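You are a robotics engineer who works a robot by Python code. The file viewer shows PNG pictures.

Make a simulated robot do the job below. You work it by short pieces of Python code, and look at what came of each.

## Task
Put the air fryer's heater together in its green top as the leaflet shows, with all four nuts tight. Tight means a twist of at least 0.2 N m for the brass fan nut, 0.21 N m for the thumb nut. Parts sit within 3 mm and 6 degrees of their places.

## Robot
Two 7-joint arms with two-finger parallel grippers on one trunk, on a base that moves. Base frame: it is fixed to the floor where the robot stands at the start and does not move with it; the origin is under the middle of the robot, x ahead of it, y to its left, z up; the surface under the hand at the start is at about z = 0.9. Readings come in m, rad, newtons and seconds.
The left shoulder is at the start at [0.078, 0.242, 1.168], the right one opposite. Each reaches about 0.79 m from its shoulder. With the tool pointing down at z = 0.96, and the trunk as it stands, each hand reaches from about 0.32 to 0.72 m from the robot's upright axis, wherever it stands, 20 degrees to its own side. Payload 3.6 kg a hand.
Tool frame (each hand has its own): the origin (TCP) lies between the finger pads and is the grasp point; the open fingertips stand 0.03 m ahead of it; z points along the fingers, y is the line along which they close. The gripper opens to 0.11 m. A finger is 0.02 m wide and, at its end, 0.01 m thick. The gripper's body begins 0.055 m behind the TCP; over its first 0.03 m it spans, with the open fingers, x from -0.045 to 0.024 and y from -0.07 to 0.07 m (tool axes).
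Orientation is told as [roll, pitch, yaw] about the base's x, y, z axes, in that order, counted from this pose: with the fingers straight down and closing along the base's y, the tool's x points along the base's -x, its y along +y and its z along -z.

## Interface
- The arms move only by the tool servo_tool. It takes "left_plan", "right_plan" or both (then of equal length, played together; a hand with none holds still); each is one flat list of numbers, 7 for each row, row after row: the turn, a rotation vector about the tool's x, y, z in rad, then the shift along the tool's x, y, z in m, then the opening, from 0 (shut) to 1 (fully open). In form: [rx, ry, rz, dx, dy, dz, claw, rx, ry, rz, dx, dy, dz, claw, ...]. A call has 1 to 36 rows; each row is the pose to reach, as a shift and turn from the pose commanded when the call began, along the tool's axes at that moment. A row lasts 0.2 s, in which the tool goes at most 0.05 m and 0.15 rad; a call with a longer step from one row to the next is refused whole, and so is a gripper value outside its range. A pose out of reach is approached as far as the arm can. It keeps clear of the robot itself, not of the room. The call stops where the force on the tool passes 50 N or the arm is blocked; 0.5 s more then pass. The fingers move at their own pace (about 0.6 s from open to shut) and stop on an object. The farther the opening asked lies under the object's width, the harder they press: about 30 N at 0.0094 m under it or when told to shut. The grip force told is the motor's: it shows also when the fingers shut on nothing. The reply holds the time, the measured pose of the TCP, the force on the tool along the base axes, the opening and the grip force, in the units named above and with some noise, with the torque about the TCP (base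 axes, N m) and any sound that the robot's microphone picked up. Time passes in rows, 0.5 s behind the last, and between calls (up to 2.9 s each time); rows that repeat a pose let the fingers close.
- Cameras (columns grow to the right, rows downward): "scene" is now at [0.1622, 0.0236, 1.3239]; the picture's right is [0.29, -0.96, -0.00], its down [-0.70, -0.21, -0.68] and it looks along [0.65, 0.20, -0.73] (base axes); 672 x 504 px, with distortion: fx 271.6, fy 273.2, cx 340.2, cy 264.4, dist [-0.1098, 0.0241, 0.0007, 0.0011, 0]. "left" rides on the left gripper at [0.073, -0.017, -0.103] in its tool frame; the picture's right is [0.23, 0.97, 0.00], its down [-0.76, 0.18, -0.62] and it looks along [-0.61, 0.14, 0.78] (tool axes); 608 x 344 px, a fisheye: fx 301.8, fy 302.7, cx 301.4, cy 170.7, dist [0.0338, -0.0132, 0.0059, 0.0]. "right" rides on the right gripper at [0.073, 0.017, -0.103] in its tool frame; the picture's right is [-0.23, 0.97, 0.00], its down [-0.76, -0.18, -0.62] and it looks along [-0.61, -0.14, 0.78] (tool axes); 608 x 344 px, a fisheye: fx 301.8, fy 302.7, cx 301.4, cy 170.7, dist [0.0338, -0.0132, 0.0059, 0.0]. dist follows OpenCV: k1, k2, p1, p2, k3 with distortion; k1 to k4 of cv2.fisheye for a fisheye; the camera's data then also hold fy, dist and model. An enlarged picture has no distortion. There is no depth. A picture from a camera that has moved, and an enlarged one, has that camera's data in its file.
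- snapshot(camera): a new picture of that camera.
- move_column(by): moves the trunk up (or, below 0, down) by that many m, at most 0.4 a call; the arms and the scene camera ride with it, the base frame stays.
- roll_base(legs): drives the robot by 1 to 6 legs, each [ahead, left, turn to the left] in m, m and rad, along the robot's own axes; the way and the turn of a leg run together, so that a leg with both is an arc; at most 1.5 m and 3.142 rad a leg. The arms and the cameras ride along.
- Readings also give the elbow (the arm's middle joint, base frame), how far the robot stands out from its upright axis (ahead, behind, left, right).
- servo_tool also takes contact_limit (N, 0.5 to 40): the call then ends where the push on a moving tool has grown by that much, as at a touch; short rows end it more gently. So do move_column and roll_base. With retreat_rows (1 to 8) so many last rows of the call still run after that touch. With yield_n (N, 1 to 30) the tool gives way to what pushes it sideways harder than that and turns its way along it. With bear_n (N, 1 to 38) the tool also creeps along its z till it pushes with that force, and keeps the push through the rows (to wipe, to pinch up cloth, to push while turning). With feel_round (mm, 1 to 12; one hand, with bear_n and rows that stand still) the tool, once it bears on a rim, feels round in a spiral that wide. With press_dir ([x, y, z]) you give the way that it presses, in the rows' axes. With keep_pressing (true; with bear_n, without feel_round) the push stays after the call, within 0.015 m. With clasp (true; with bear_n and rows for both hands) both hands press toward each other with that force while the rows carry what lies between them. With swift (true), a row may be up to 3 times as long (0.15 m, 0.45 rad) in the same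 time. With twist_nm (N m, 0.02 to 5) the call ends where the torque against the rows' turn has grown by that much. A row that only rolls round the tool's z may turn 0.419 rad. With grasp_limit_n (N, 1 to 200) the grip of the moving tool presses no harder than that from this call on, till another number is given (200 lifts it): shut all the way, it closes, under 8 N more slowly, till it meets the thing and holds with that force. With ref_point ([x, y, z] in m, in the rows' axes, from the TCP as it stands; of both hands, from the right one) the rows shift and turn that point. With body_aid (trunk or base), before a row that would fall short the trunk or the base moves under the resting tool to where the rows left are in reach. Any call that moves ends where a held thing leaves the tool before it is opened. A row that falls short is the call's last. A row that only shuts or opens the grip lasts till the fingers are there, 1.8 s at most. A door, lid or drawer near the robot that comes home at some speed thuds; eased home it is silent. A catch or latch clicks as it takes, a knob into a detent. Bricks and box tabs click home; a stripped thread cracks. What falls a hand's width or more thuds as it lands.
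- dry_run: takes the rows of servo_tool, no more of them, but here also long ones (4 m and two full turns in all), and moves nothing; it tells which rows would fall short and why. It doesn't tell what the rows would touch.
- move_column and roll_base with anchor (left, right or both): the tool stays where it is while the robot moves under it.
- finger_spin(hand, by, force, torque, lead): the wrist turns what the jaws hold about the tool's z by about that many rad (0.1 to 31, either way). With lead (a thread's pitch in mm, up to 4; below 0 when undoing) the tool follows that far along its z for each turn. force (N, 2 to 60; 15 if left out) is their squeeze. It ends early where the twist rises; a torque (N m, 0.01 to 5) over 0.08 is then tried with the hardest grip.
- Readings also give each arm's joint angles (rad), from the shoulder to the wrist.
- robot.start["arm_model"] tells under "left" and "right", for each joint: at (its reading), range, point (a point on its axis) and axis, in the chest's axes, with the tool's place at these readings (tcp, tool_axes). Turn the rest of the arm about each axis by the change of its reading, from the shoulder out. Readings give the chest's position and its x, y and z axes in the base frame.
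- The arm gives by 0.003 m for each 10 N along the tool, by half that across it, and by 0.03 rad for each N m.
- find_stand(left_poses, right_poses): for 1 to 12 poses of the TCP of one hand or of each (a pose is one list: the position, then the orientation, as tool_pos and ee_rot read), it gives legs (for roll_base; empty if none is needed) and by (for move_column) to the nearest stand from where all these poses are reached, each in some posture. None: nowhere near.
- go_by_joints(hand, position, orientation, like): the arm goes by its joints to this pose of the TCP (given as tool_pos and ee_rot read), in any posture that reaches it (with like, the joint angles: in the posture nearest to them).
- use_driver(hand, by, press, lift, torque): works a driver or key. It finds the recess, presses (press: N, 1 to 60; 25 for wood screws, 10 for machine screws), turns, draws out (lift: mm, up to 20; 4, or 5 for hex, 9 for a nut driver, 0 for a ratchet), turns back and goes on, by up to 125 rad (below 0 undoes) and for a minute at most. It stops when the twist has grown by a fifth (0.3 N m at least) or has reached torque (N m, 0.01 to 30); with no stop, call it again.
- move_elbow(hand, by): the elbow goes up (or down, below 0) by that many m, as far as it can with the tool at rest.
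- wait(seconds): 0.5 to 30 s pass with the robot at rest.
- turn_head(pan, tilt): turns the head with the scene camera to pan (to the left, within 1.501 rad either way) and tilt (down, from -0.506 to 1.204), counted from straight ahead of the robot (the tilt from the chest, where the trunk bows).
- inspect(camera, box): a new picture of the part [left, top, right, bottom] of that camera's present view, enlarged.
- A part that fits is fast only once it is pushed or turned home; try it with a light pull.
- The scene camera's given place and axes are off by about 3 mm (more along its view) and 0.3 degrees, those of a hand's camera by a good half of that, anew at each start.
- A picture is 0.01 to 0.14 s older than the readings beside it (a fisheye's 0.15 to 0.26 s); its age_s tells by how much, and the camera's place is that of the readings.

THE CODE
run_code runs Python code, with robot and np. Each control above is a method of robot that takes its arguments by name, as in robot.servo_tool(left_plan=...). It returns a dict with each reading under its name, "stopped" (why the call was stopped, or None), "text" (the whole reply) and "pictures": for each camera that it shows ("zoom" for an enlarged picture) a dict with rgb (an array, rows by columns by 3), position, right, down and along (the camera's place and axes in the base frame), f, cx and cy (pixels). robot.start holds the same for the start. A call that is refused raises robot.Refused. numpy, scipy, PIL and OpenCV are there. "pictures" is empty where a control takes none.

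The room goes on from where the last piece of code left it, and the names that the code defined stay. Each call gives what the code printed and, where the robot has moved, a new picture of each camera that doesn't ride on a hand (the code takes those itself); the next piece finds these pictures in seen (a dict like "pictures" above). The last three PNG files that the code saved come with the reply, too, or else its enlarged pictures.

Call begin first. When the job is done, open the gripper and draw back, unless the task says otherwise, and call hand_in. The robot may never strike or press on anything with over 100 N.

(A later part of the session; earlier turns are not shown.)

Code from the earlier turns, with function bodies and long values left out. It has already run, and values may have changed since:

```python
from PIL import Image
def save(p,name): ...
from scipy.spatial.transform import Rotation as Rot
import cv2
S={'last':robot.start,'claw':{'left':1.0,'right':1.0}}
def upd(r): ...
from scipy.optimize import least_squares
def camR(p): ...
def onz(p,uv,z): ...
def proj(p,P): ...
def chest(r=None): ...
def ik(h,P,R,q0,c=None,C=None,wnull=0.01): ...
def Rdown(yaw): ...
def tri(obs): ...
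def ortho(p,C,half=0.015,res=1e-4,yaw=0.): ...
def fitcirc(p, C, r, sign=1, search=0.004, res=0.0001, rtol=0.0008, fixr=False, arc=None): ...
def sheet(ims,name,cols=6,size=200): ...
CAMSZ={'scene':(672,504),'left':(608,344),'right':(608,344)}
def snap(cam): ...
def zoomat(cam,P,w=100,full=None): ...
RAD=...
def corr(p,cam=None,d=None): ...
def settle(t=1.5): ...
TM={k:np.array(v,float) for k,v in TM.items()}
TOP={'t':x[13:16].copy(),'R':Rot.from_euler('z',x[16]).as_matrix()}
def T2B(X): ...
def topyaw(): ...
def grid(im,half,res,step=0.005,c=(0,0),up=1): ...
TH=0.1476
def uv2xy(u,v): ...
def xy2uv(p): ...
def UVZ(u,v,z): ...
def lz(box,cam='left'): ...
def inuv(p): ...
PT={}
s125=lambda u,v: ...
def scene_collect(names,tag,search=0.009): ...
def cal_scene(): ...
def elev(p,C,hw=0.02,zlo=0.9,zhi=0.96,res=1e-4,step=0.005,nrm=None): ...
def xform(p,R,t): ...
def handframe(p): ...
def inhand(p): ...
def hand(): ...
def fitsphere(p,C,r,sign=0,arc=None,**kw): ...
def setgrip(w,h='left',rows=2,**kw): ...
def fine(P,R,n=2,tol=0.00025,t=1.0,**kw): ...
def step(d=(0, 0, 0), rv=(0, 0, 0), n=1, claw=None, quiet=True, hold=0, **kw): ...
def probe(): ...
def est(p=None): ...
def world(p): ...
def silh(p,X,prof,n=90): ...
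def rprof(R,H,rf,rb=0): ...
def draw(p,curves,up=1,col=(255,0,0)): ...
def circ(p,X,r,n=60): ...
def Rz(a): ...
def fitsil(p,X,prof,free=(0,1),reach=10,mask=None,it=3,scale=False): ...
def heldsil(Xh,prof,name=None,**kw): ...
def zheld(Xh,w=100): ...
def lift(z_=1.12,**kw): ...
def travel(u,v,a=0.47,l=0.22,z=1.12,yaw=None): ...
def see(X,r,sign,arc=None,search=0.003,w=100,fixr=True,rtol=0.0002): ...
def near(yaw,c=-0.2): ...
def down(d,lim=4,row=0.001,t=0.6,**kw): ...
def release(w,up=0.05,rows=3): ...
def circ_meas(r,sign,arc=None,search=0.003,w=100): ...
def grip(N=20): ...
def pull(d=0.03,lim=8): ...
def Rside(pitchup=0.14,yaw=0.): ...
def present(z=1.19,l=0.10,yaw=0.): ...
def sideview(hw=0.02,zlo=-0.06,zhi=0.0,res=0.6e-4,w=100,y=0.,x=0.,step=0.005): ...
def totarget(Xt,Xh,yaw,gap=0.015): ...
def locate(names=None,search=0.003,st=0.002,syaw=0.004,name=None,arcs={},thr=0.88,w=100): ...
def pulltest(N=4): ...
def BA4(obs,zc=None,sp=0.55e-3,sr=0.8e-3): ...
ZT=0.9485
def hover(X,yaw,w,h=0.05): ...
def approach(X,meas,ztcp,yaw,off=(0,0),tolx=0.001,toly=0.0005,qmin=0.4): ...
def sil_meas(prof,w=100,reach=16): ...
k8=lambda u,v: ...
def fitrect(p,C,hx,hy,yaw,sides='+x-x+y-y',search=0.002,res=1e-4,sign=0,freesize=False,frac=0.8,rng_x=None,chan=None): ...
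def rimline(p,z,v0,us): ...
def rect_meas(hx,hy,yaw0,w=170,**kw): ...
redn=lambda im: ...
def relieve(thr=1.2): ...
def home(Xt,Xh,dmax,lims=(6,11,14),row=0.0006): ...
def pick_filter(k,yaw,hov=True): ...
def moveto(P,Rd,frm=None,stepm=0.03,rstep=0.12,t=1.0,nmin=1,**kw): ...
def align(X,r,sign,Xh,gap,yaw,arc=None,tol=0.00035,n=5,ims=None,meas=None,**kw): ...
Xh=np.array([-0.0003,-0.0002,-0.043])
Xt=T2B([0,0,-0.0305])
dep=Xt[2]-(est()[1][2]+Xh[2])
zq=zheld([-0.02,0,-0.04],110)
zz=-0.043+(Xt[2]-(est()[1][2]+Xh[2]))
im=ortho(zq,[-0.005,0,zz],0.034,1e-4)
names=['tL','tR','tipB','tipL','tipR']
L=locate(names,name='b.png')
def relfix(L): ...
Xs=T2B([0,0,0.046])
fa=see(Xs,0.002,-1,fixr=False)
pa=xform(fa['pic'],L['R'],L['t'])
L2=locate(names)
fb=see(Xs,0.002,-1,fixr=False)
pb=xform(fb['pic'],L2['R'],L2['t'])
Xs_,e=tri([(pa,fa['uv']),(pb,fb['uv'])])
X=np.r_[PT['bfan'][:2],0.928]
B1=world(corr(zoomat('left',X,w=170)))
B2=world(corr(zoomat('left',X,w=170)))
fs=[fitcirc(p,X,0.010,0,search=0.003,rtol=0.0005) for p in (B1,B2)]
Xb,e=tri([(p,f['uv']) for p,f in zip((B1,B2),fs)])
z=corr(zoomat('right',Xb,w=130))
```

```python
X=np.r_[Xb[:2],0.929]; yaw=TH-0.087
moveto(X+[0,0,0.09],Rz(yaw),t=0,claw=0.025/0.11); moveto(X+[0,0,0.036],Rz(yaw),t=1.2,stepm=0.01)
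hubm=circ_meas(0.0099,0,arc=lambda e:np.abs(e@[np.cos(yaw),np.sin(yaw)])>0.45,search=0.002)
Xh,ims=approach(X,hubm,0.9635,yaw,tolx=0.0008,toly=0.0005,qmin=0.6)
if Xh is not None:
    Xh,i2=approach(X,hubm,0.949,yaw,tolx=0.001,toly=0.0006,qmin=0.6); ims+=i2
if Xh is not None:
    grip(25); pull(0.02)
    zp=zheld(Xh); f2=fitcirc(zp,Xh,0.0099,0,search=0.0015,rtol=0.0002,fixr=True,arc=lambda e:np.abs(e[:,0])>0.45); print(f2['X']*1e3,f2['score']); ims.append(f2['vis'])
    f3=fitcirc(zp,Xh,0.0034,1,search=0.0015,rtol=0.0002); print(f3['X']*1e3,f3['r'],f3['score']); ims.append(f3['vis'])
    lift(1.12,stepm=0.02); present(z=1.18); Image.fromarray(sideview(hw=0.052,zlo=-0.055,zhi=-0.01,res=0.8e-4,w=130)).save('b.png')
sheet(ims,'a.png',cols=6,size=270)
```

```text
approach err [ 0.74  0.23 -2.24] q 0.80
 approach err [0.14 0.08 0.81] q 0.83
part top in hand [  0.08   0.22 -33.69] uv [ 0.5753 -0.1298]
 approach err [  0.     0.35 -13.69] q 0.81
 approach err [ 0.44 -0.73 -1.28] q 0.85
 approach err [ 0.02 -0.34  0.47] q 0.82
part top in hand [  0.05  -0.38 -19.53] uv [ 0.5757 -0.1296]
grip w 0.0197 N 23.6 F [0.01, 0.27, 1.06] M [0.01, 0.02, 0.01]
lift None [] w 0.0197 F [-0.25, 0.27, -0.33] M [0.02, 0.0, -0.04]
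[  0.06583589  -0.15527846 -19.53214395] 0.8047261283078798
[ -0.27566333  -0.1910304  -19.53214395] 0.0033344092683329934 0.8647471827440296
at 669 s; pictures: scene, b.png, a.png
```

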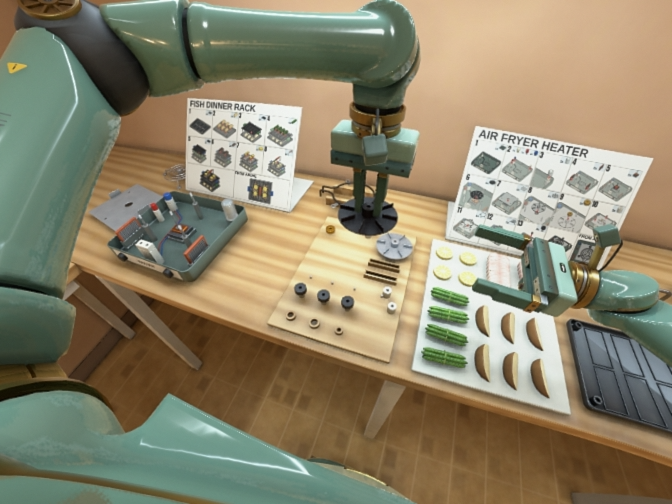

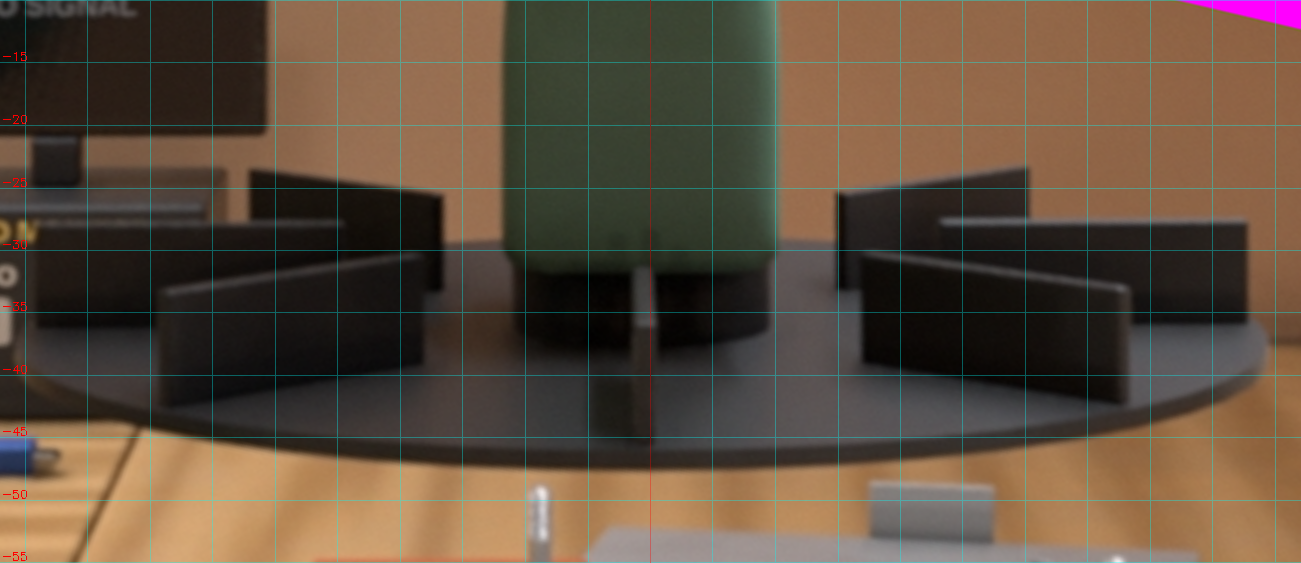

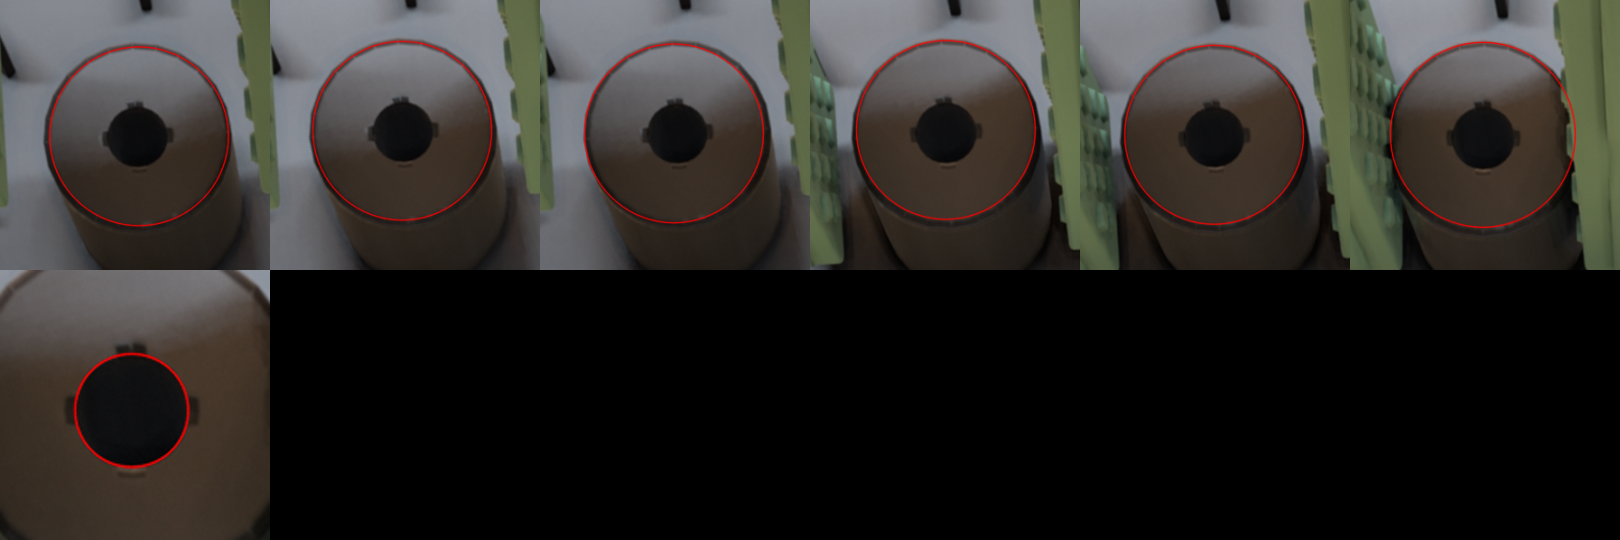

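```python
def top_meas(XT,names,need=2,**kw):
    def m(X):
        L=locate(names,**kw)
        if L is None or L['n']<need:
            return dict(X=np.array(X),frm=est(),score=0,vis=np.zeros((10,10,3),np.uint8))
        S['L']=L
        return dict(X=L['t']+L['R']@XT,frm=L['frm'],score=1.0,vis=np.concatenate([cv2.resize(i,(150,150)) for i in S['lims']],1),yaw=np.arctan2(L['R'][1,0],L['R'][0,0]))
    return m
travel(0.03,0.10,yaw=TH,z=1.14)
Xh=np.array([-0.0001,-0.0002,-0.0373]); Xt=T2B(TM['shaft']); YT=0.151
totarget(Xt,Xh,YT,gap=0.02)
ims=[]; f=align(Xt,0,0,Xh,0.004,YT,meas=top_meas(TM['shaft'],['tipL','tipR']),ims=ims,n=4)
sheet(ims,'a.png',cols=5,size=300)
sheet([sideview(hw=0.052,zlo=-0.1,zhi=-0.0,res=1e-4,w=110)],'b.png',cols=1,size=1041)
```

```text
drive -> [0.0338 0.0931] 0.139 stands out [0.528, 0.318, 0.514, 0.545]
left pos [0.4516, 0.3861, 1.1399] rot [0.001, -0.002, 0.143] F [0.0, -1.0, -0.3] M [0.0, -0.01, -0.03] w 0.0197 gf 23.7
locate ['tipL'] t [0.4837 0.3905 0.9485] shift mm [ 0.56 -0.22 -0.04] sdz 1.37 tilt/yaw mrad [ 0.   0.  -0.1] maxres 0.00
 align err mm [ -0.44  -0.53 -15.46] score 0.00 tilt [ 1. -0.  3.]
poor fit
at 678 s; pictures: scene, a.png, b.png
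```

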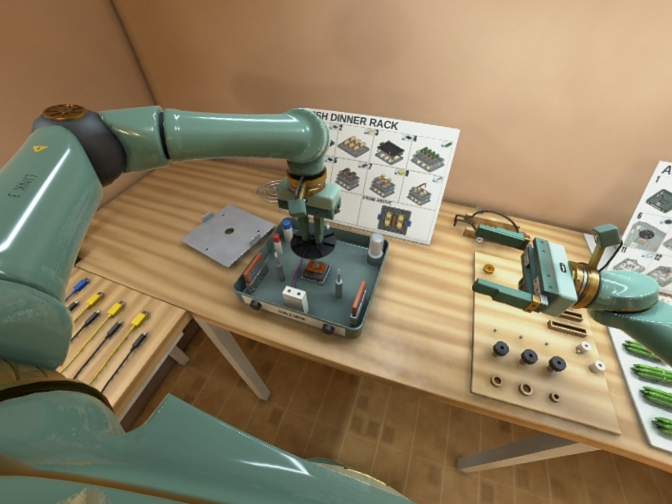

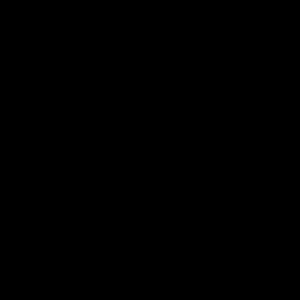

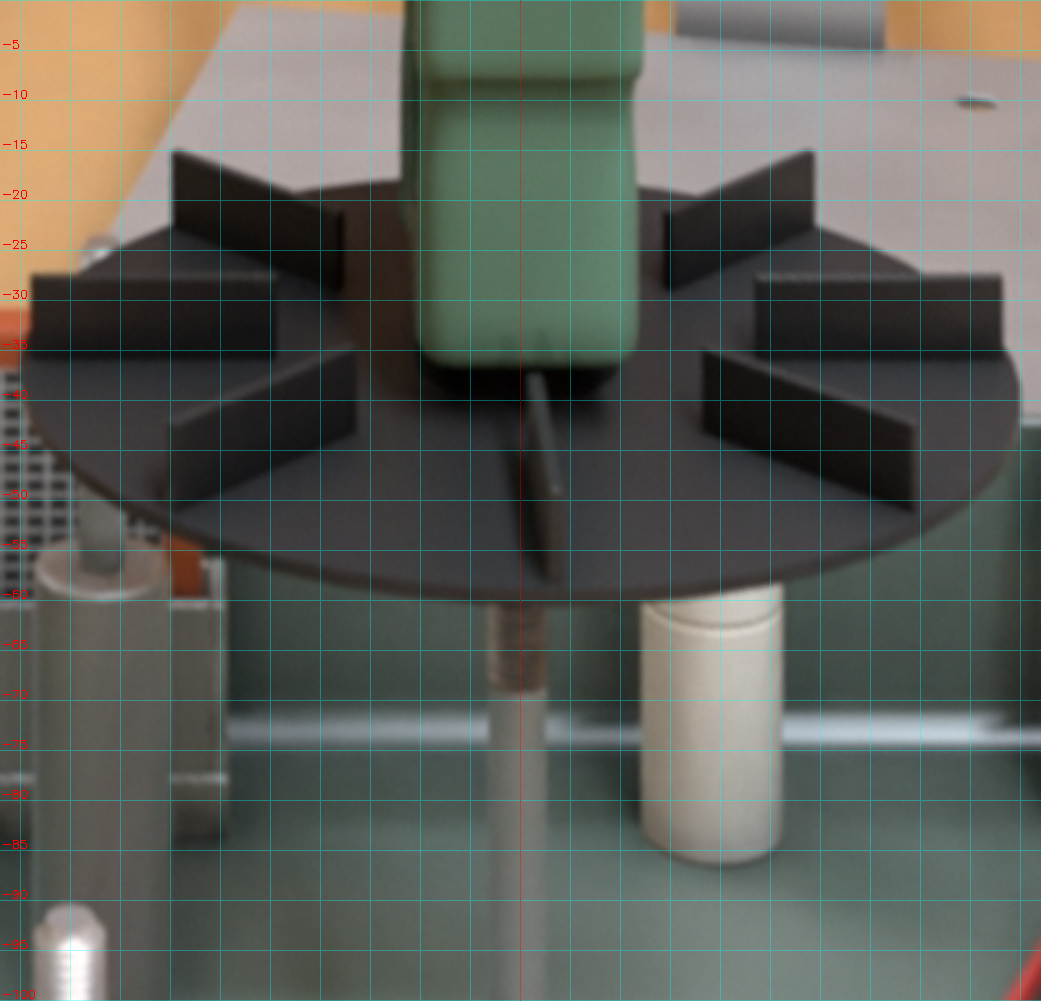

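```python
full=corr(snap('left'),'left'); print({k:proj(full,T2B(TM[k]))[0].round(0) for k in TM})
Image.fromarray(full['rgb']).resize((1216,688),Image.LANCZOS).save('a.png')
sheet(S['lims'],'b.png')
```

```text
{'blue': array([402., 189.]), 'red': array([428., 142.]), 'bulb': array([148., 143.]), 'tL': array([367., -81.]), 'tR': array([328., -92.]), 'tipB': array([277., 203.]), 'tipL': array([444.,  66.]), 'tipR': array([183.,   5.]), 'shaft': array([303.,  97.])}
at 678 s; pictures: a.png, b.png
```

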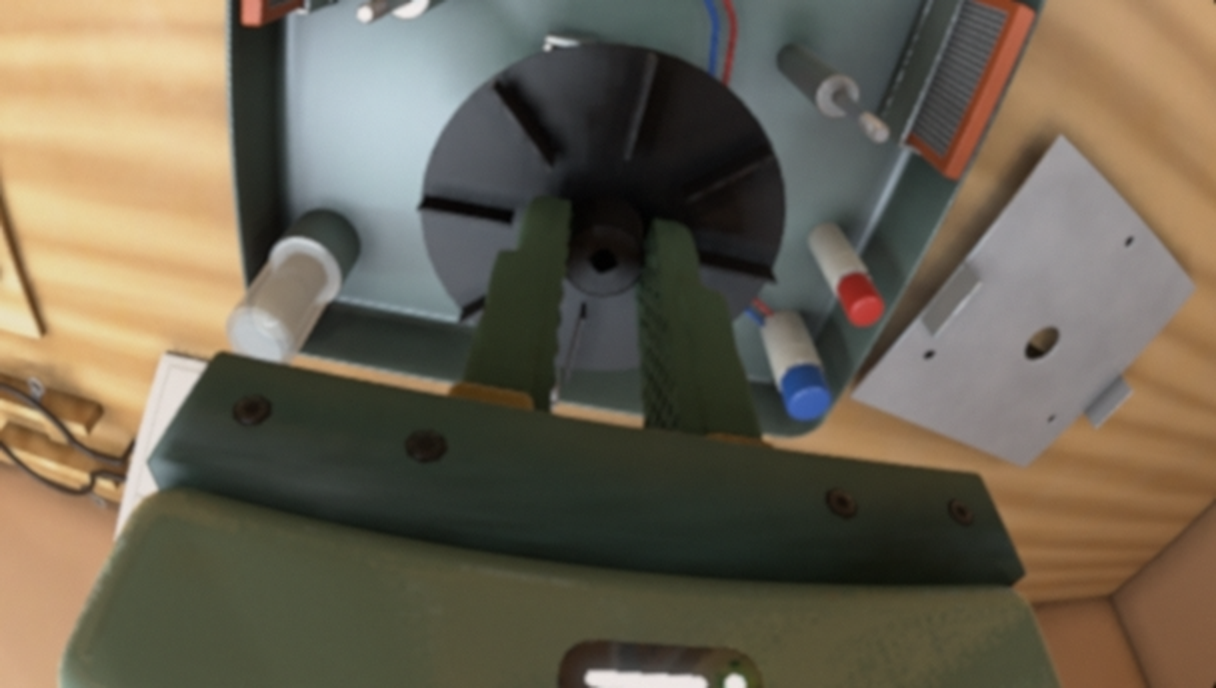

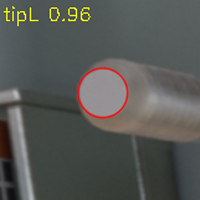

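```python
def zoomat(cam,P,w=100,full=None):
    full=full or corr(snap(cam),cam); u,v=proj(full,P)[0]; W,H=CAMSZ[cam]
    hw=w/2; hh=hw*(0.75 if cam=='scene' else 1)
    if not(3<u<W-3 and 3<v<H-3): return None
    u=np.clip(u,hw,W-hw);v=np.clip(v,hh,H-hh)
    z=robot.inspect(camera=cam,box=[float(u-hw),float(v-hh),float(u+hw),float(v+hh)])['pictures']['zoom']; z['cam']=cam
    return z
def locate(names=None,search=0.003,st=0.002,syaw=0.004,name=None,arcs={},thr=0.85,w=100):
    full=corr(snap('left'),'left'); obs=[];ims=[]; frm=est(full)
    for k in (names or TM):
        X=T2B(TM[k]); u,v=proj(full,X)[0]
        if not(6<u<600 and 4<v<178+(u-150)*0.14): continue
        z=zoomat('left',X,w=w,full=full)
        if z is None: continue
        wz=world(corr(z)); f=fitcirc(wz,X,*RAD[k],search=search,rtol=0.0002,arc=arcs.get(k),fixr=k in arcs)
        if f is None: continue
        v=f['vis'].copy(); cv2.putText(v,'%s %.2f'%(k,f['score']),(2,16),0,0.5,(255,255,0),1); ims.append(v)
        if f['score']>thr: obs.append(dict(name=k,p=wz,f=f))
    S['lims']=ims
    if name and ims: sheet(ims,name,cols=8,size=150)
    if not obs: print('locate: nothing seen'); return None
    t0=TOP['t'].copy(); y0=topyaw()
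    def mk(x): return t0+x[:3],Rot.from_rotvec([x[3],x[4],0]).as_matrix()@Rz(y0+x[5])
    def res(x):
        t,R=mk(x); out=[]
        for o in obs:
            p=o['p']; Xc=(t+R@TM[o['name']]-p['position'])@camR(p)
            out.append((Xc[:2]-Xc[2]*(o['f']['uv']-[p['cx'],p['cy']])/p['f'])*1000/0.05)
        return np.r_[np.concatenate(out),x[:2]/st,(t[2]-ZT)/0.001,x[3:5]/0.0015,x[5]/syaw]
    s=least_squares(res,np.zeros(6),x_scale=1e-3); t,R=mk(s.x); sd=np.sqrt(np.diag(np.linalg.inv(s.jac.T@s.jac)))
    print('locate',[o['name'] for o in obs],'t',t.round(4),'shift mm',(s.x[:3]*1e3).round(2),'sdz %.2f'%(sd[2]*1e3),'tilt/yaw mrad',(s.x[3:]*1e3).round(1),'maxres %.2f'%(np.abs(s.fun[:2*len(obs)]).max()*0.05))
    return dict(t=t,R=R,frm=frm,n=len(obs))
step([-0.0003,-0.0003,-0.012],n=4,contact_limit=3); settle(1)
ims=[]; f=align(Xt,0,0,Xh,0.004,YT,meas=top_meas(TM['shaft'],['tipL','tipR']),ims=ims,n=4)
sheet(ims+S['lims'],'a.png',cols=5,size=300)
sheet([sideview(hw=0.052,zlo=-0.09,zhi=-0.015,res=1e-4,w=110)],'b.png',cols=1,size=1041)
```

```text
locate ['tipL', 'tipR'] t [0.484  0.3906 0.9484] shift mm [ 0.87 -0.1  -0.11] sdz 0.10 tilt/yaw mrad [-0.   0.   0.1] maxres 0.00
 align err mm [ 1.2   0.09 -5.09] score 1.00 tilt [2. 1. 4.]
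locate ['tipL', 'tipR'] t [0.4834 0.391  0.9486] shift mm [0.3  0.3  0.11] sdz 0.10 tilt/yaw mrad [ 0.   0.  -1.3] maxres 0.00
 align err mm [-0.12  0.34  0.43] score 1.00 tilt [3. 1. 3.]
locate ['tipL', 'tipR'] t [0.483  0.3909 0.9483] shift mm [-0.07  0.22 -0.2 ] sdz 0.10 tilt/yaw mrad [ 0.  -0.  -1.2] maxres 0.00
 align err mm [-0.64  0.38  1.03] score 1.00 tilt [3. 1. 2.]
locate ['tipL', 'tipR'] t [0.483  0.3909 0.9483] shift mm [-0.05  0.19 -0.25] sdz 0.10 tilt/yaw mrad [ 0.  -0.  -1.2] maxres 0.00
 align err mm [-0.63  0.36  1.03] score 1.00 tilt [3. 1. 3.]
locate ['tipL', 'tipR'] t [0.4832 0.3909 0.9485] shift mm [0.08 0.24 0.05] sdz 0.10 tilt/yaw mrad [ 0.   0.  -1.1] maxres 0.00
 align err mm [ 0.12 -0.22  0.57] score 1.00 tilt [3. 1. 2.]
at 686 s; pictures: scene, a.png, b.png
```

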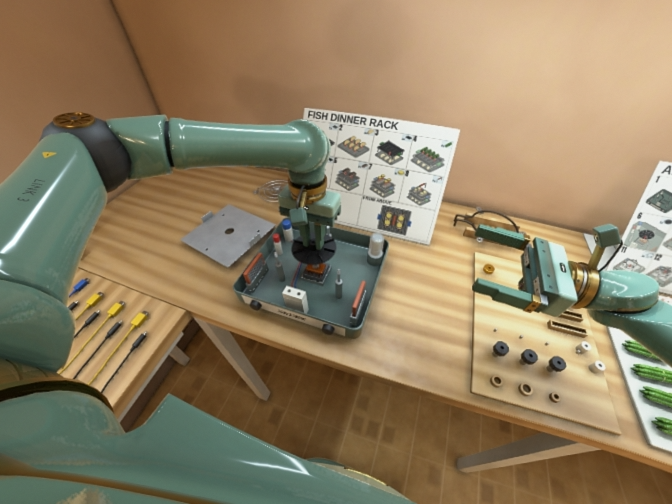

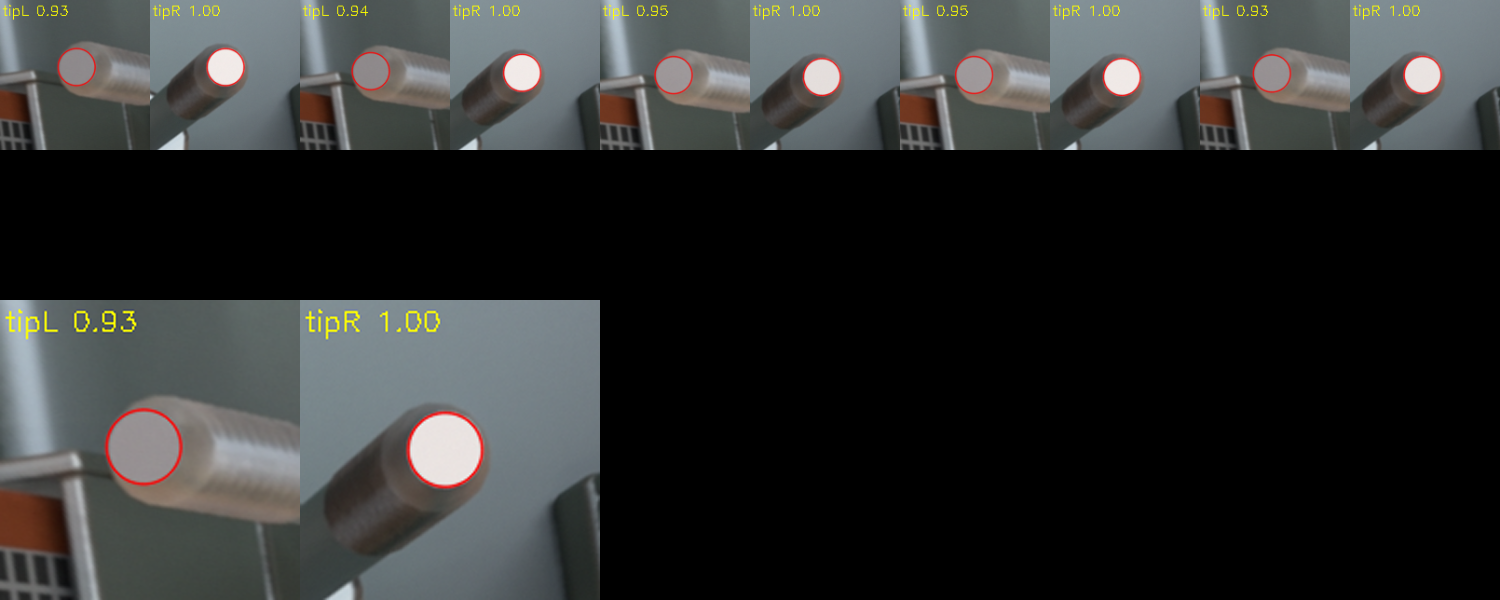

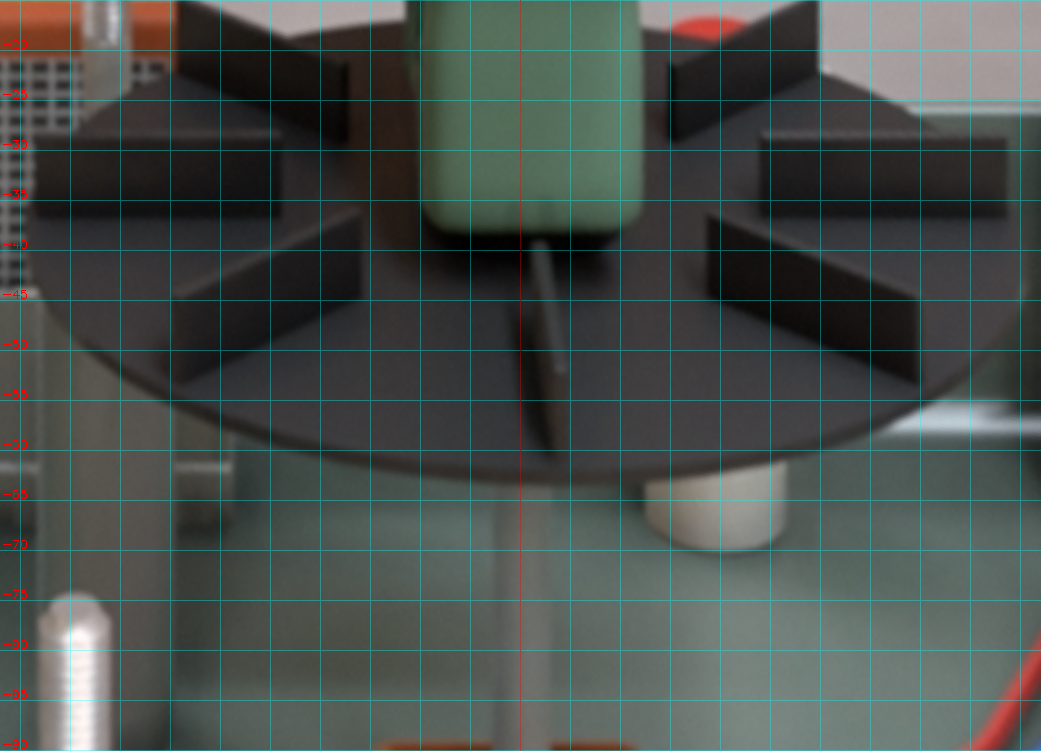

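```python
def slide(Xt,Xh,dmax,lim=3.5,stage=0.012,tries=2):
    fails=0
    while True:
        dep=Xt[2]-(est()[1][2]+Xh[2])
        if dep>dmax+0.004: print('past the expected depth'); return dep
        r=down(min(stage,dmax+0.006-dep),lim=lim); d2=Xt[2]-(est()[1][2]+Xh[2]); print(' depth',round(d2,4))
        if 'heard' in r['text']: return d2
        if r['stopped']:
            fails=fails+1 if d2-dep<0.002 else 1
            if fails>=tries or d2>dmax-0.002: return d2
        relieve()
dep=slide(Xt,Xh,0.057)
sheet([sideview(hw=0.052,zlo=-0.09,zhi=0.03,res=1.3e-4,w=110),zoomat('scene',Xt-[0,0,0.04],w=80)['rgb']],'b.png',cols=2,size=801)
```

```text
down: stop= None [] | z 1.0234 F [-0.06, 0.22, -0.07] M [0.0, -0.01, 0.01] w 0.0197
 depth 0.0093
down: stop= None [] | z 1.0114 F [0.24, 0.02, -0.19] M [-0.02, -0.02, -0.01] w 0.0197
 depth 0.0213
down: stop= None [] | z 1.0 F [-0.11, -0.37, -0.58] M [0.02, -0.02, -0.02] w 0.0197
 depth 0.0327
down: stop= None [] | z 0.9872 F [-0.1, -0.43, -0.44] M [-0.01, -0.02, 0.0] w 0.0197
 depth 0.0455
down: stop= stopped in row 12 (left hand): the force on the tool changed by as much as was asked; the commanded pose now lies on the row's line, as far along as the tool got [] | z 0.9791 F [-0.44, 0.38, 1.13] M [-0.05, 0.0, -0.03] w 0.0197
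 depth 0.0536
down: stop= stopped in row 3 (left hand): the force on the tool changed by as much as was asked; the commanded pose now lies on the row's line, as far along as the tool got [] | z 0.9776 F [-0.22, -0.23, 1.15] M [-0.05, 0.0, -0.01] w 0.0197
 depth 0.0551
at 704 s; pictures: scene, b.png
```

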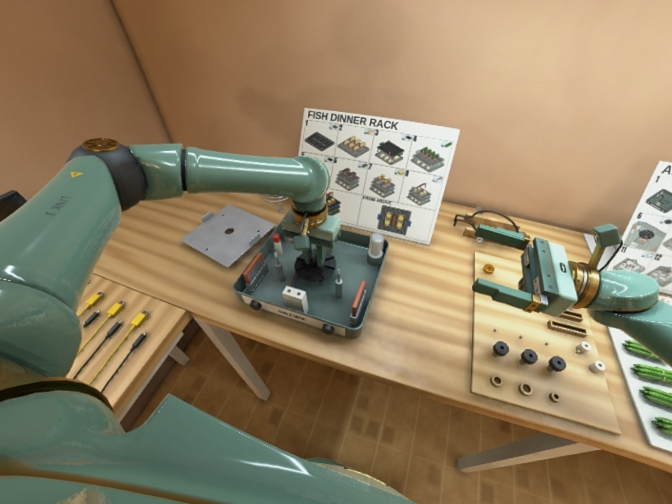

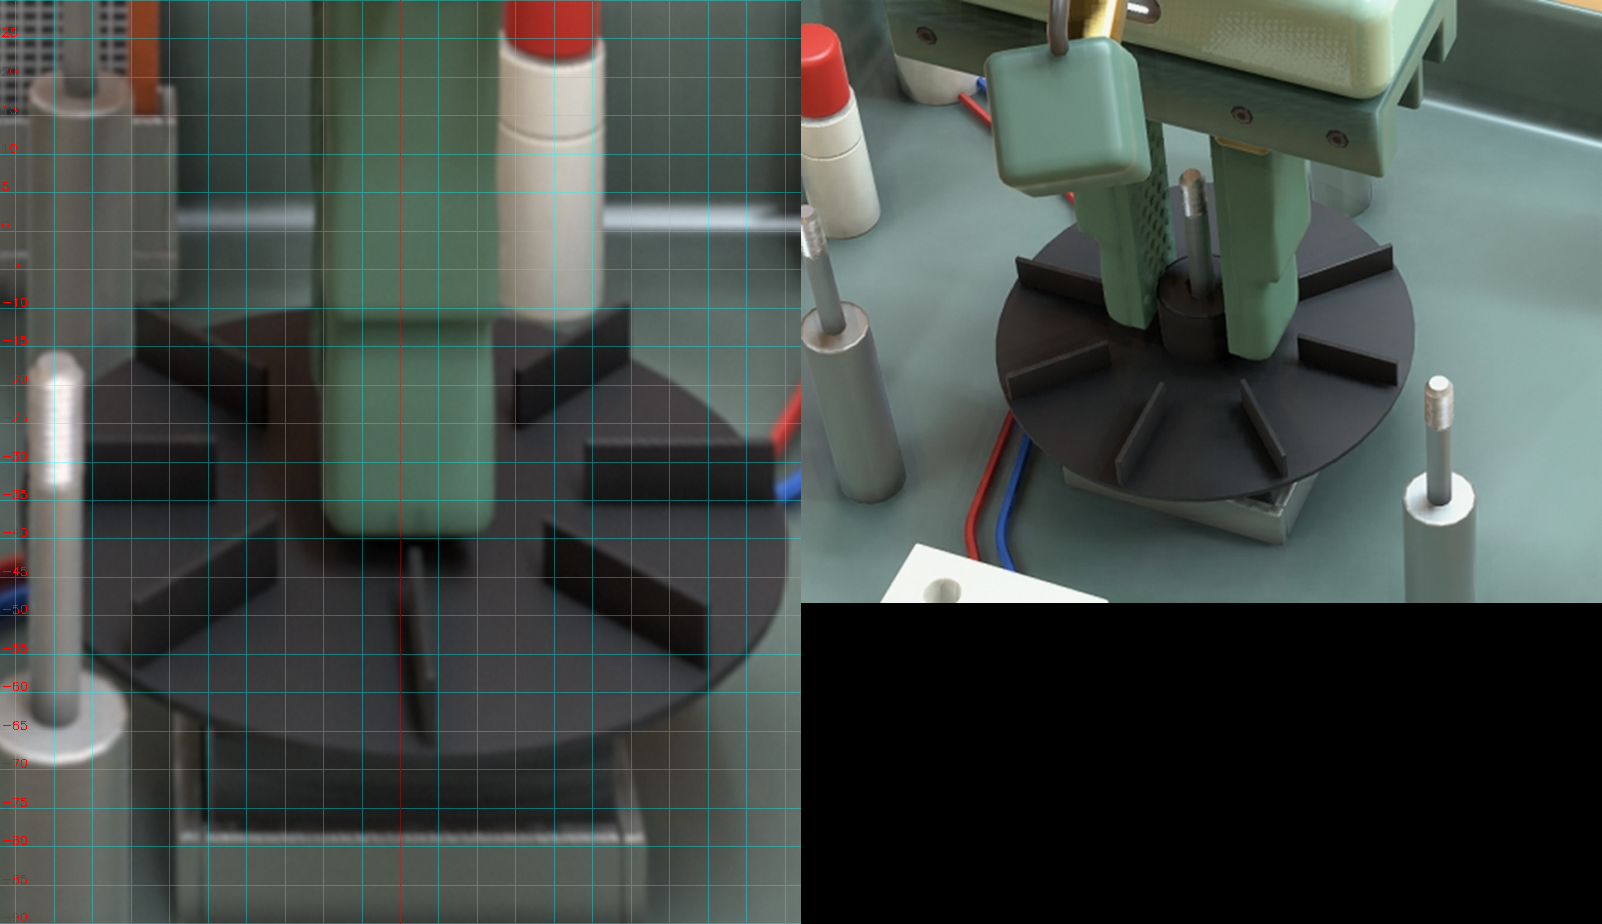

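```python
r=down(0.006,lim=9,row=0.0005); print(Xt[2]-(est()[1][2]+Xh[2]))
release(0.025,up=0.07); lift(1.13)
travel(0.03,0.21,yaw=TH,z=1.13,l=0.3)
r=upd(robot.turn_head(pan=0.55,tilt=0.8))
moveto(UVZ(0.52,0.60,1.13),Rz(TH),t=1.5,claw=1.0)
B1=world(snap('left')|{'cam':'left'}) if False else world(corr(snap('left'),'left'))
Z1=world(lz([170,0,440,270]))
sheet([cv2.resize(B1['rgb'],None,fx=2,fy=2)],'a.png',cols=1,size=1216); save(Z1,'b.png')
```

```text
down: stop= stopped in row 11 (left hand): the force on the tool changed by as much as was asked; the commanded pose now lies on the row's line, as far along as the tool got [] | z 0.9779 F [-0.1, -0.01, 1.92] M [0.0, -0.01, 0.01] w 0.0197
0.054805017703919545
released None 0.0246 []
drive -> [0.0264 0.2053] 0.147 stands out [0.528, 0.316, 0.552, 0.545]
left pos [0.4193, 0.573, 1.1292] rot [-0.002, -0.001, 0.147] F [0.0, 0.0, -0.3] M [0.0, 0.01, -0.05] w 0.0246 gf 0.2
at 719 s; pictures: scene, a.png, b.png
```

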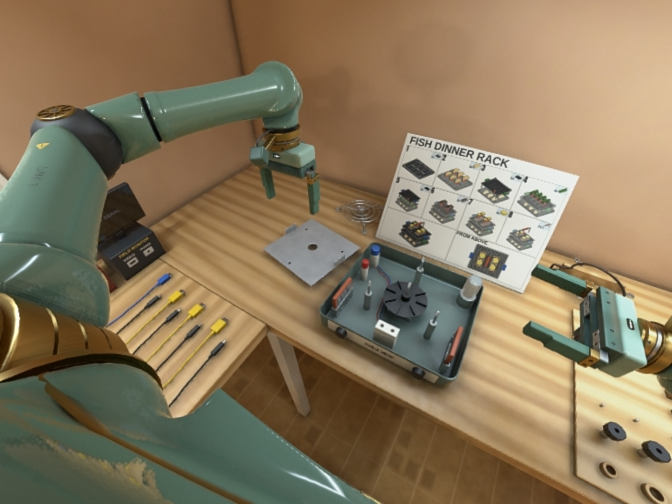

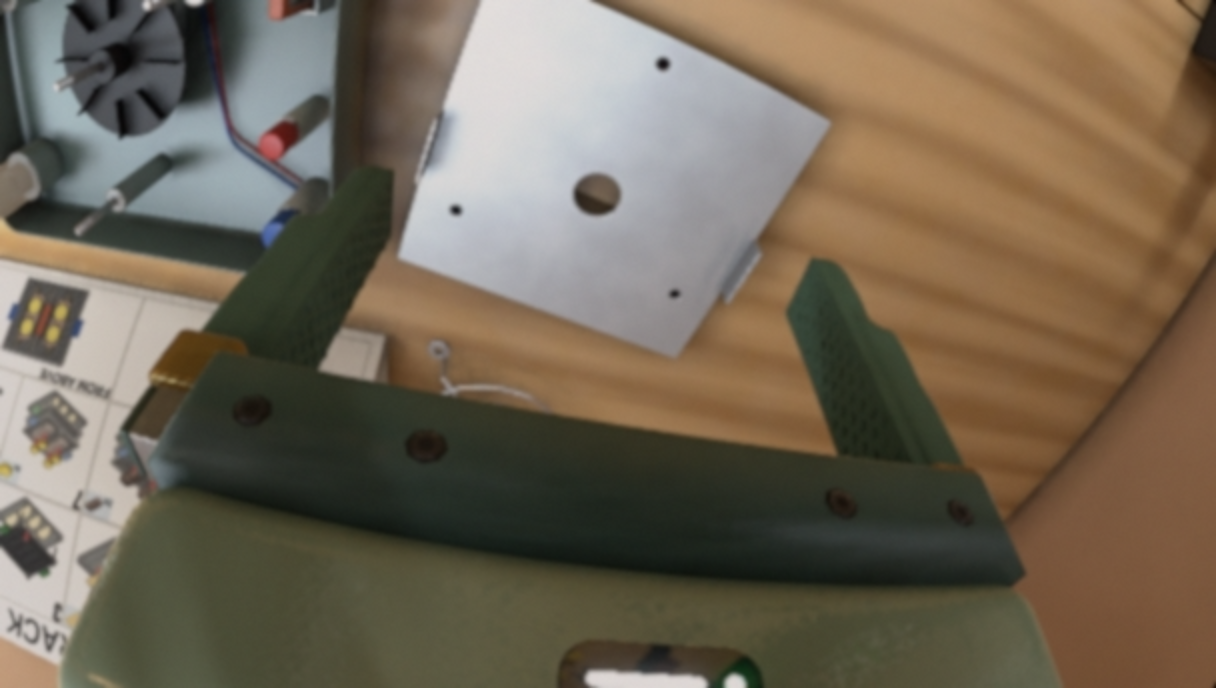

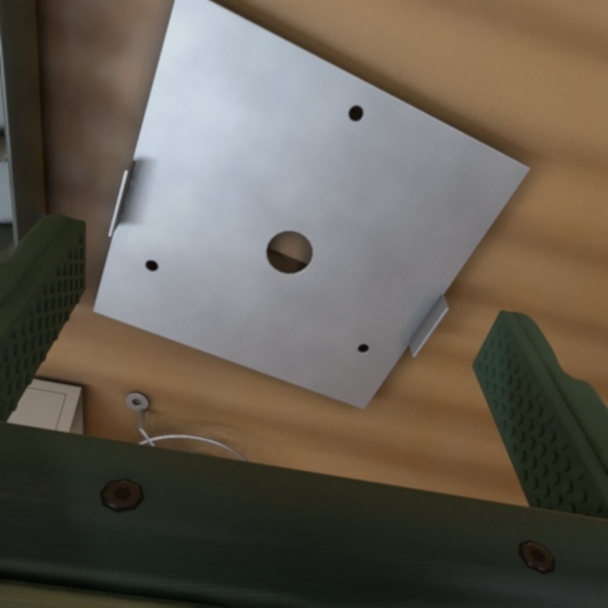

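```python
PH={'s':(356,113),'a':(152,265),'b':(363,348),'c':(290,252)}
PP={k:onz(Z1,uv,0.912) for k,uv in PH.items()}
def plate_obs(PP,search=0.006):
    full=corr(snap('left'),'left'); out={}
    for k,X in PP.items():
        z=zoomat('left',X,w=100,full=full)
        if z is None: continue
        wz=world(corr(z)); f=fitcirc(wz,X,0.013 if k=='c' else 0.0038,1,search=search,rtol=0.001)
        if f: out[k]=(wz,f); print(k,'score %.2f r %.2f'%(f['score'],f['r']*1e3),end='; ')
    print(); return out
O1=plate_obs(PP)
moveto(UVZ(0.58,0.62,1.15),Rz(TH-2.9),t=1.5)
O2=plate_obs(PP,0.009)
for k in PP:
    if k in O1 and k in O2:
        X,e=tri([(O[k][0],O[k][1]['uv']) for O in (O1,O2)]); PP[k]=X; print(k,xy2uv(X).round(4),X[2].round(4),e)
Z2=world(lz([170,0,440,270]))
sheet([O[k][1]['vis'] for O in (O1,O2) for k in O],'a.png',cols=8,size=200); save(Z2,'b.png')
save(zoomat('scene',PP['c'],w=110),'c.png'); print(S['last']['left_joint angles'])
```

```text
s score 1.00 r 3.82; a score 1.00 r 4.01; b score 0.99 r 3.43; c score 0.99 r 13.98; 
s score 1.00 r 4.00; a score 1.00 r 4.06; c score 0.99 r 14.26; 
s [0.5073 0.6281] 0.9154 [0.34, 0.34]
a [0.6181 0.5304] 0.9157 [0.26, 0.26]
c [0.5908 0.6113] 0.915 [0.28, 0.28]
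[1.597, 0.855, -1.206, 1.152, 2.267, -2.34, -1.761]
at 726 s; pictures: scene, a.png, b.png, c.png
```

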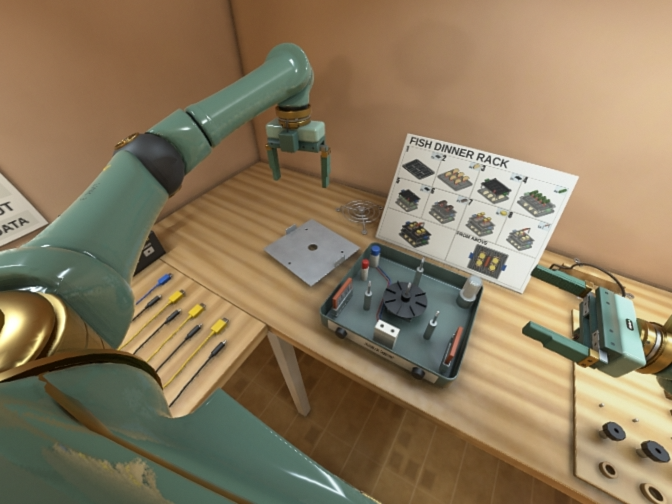

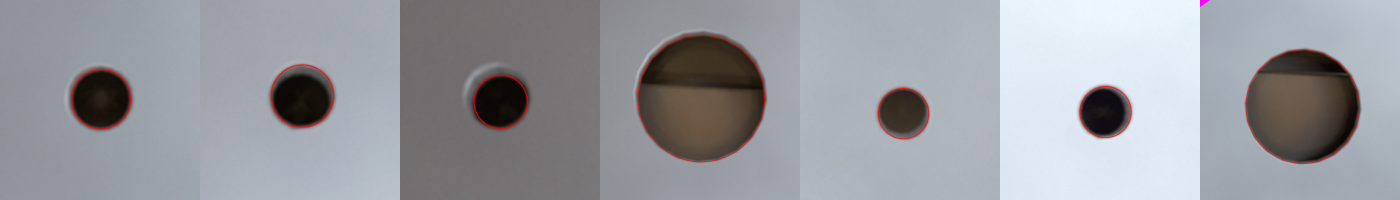

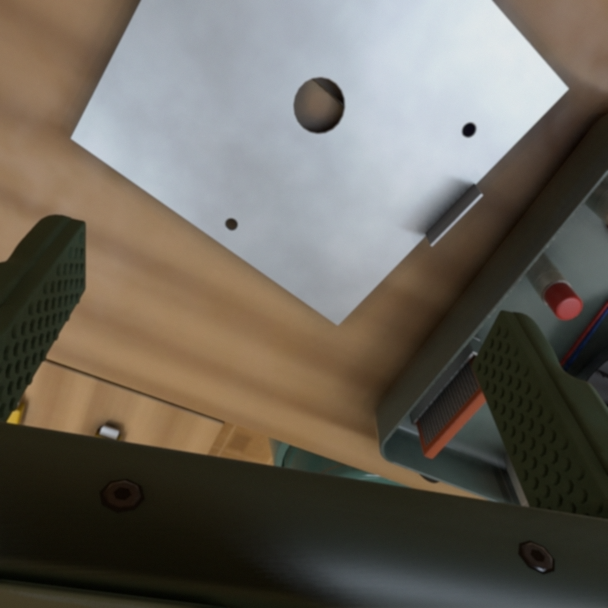

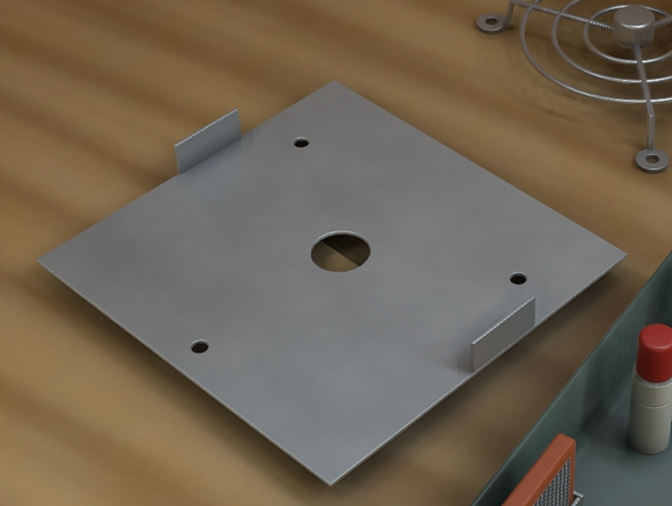

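```python
d=PP['s']-PP['c']; YP=np.arctan2(d[1],d[0]); YP=YP-2*np.pi if YP>0 else YP; CP=np.r_[PP['c'][:2],0.9154]; print(YP,YP-TH)
def P2B(X): return CP+Rz(YP)@np.array(X,float)
moveto(P2B([0,-0.1,0.13]),Rz(YP),t=1.5,claw=0.05/0.11); print(S['last']['left_joint angles'])
Z3=world(corr(zoomat('left',P2B([0,-0.095,0.01]),w=110)))
q3=xform(Z3,Rz(YP),CP); q1=xform(Z1,Rz(YP),CP); q2=xform(Z2,Rz(YP),CP)
a=grid(ortho(q2,[0,0,0],0.115,3e-4),0.115,3e-4,0.01); b=grid(ortho(q1,[0,0,0],0.115,3e-4),0.115,3e-4,0.01)
sheet([a,b],'a.png',cols=2,size=767)
sheet([grid(ortho(q3,[0,-0.095,z_],0.03,1e-4),0.03,1e-4,0.005,[0,-0.095]) for z_ in (0,0.02)],'b.png',cols=2,size=601)
```

```text
-3.1929071311567743 -3.3405071311567744
[1.435, 0.684, -1.004, 0.545, 1.784, -2.011, -2.875]
at 730 s; pictures: scene, a.png, b.png
```

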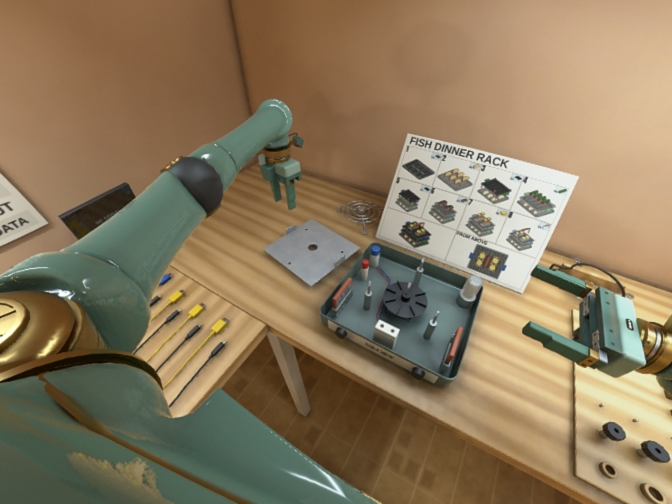

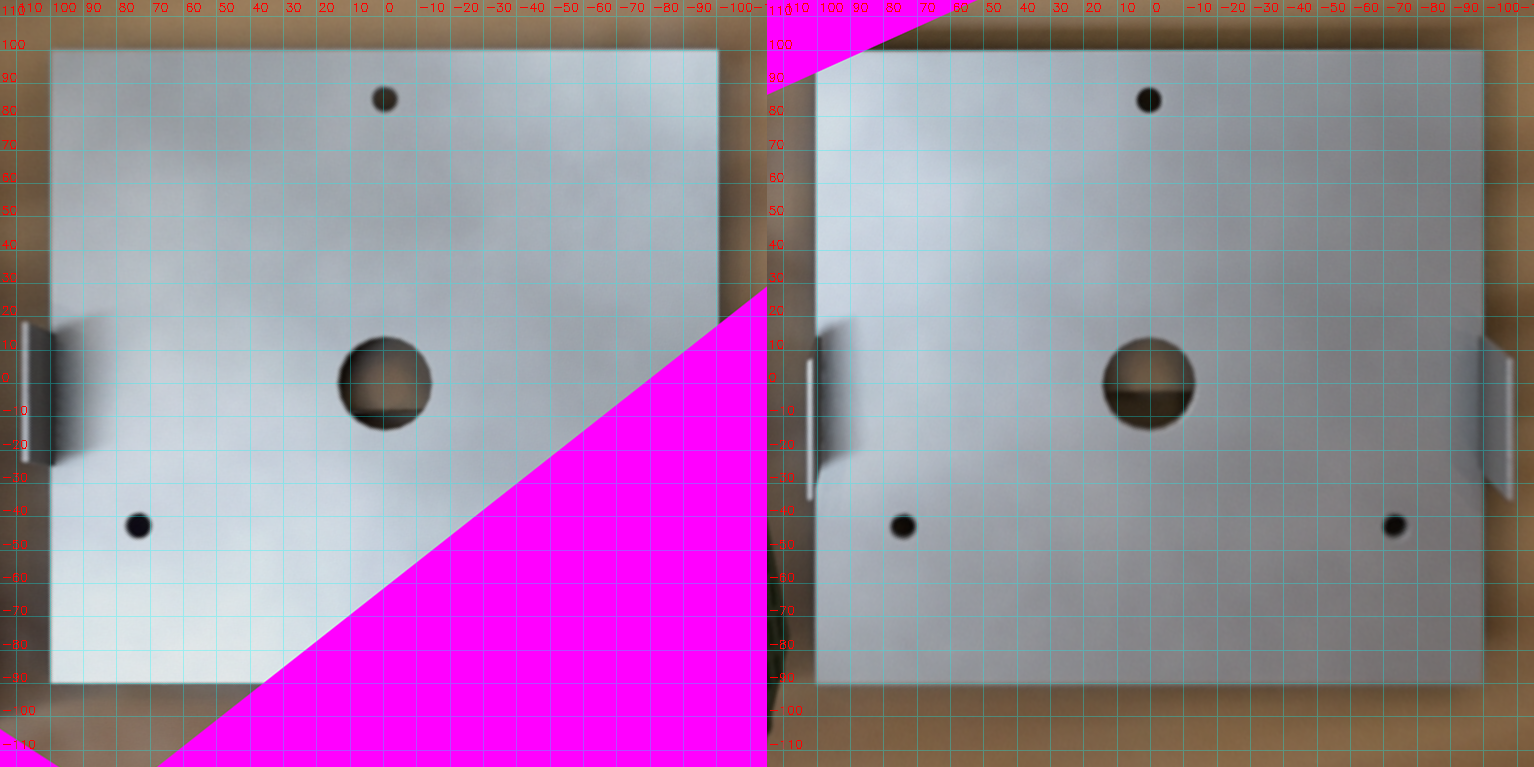

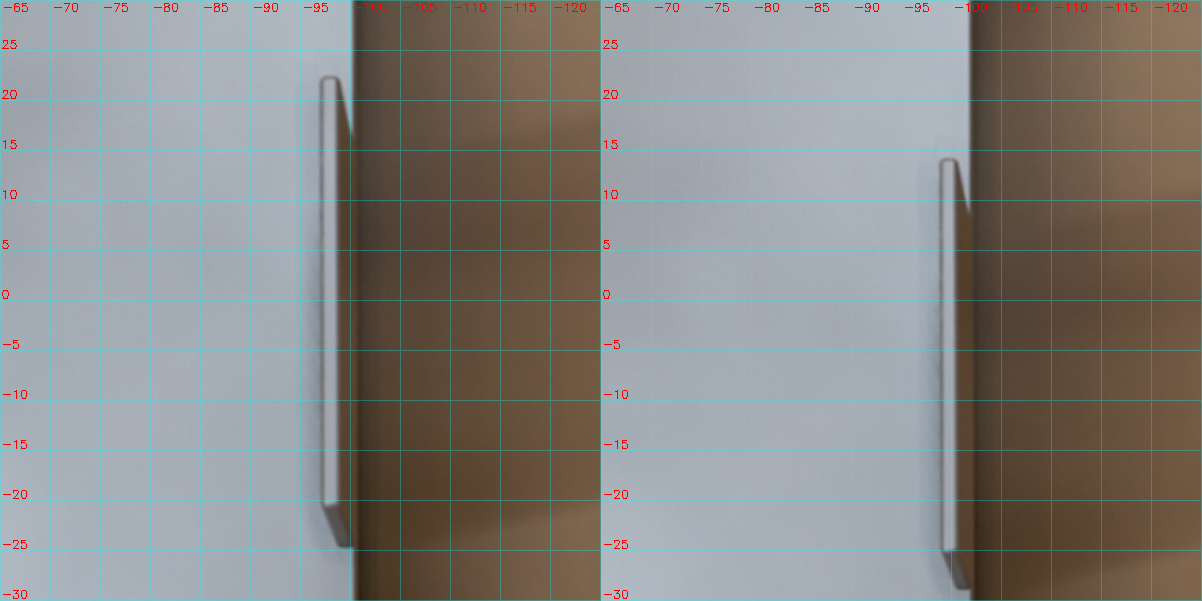

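```python
c,C=chest(); Pg=P2B([0.004,-0.0992,0.032])
for du in (0,0.05,0.08):
    for z_ in (0.947,1.08):
        q,e,m=ik('left',[*Pg[:2],z_],Rdown(YP),S['last']['left_joint angles'],c+np.r_[uv2xy(du,0),0],C); print(du,z_,q.round(2),round(e,4),round(m,2))
r=upd(robot.turn_head(pan=0.9,tilt=1.2)); settle(0.5)
```

```text
0 0.947 [ 1.24  0.64 -0.87  0.51  1.57 -1.77 -3.  ] 0.067 0.0
0 1.08 [ 1.44  0.69 -0.82  0.61  1.74 -2.2  -2.76] 0.0001 0.24
0.05 0.947 [ 1.03  0.84 -0.78  0.95  1.69 -1.9  -2.78] 0.0001 0.22
0.05 1.08 [ 1.35  0.97 -1.    1.08  2.04 -2.2  -2.53] 0.0 0.47
0.08 0.947 [ 0.94  0.97 -0.8   1.15  1.76 -1.88 -2.7 ] 0.0001 0.3
0.08 1.08 [ 1.33  1.09 -1.05  1.26  2.11 -2.16 -2.47] 0.0 0.53
at 731 s; pictures: scene
```

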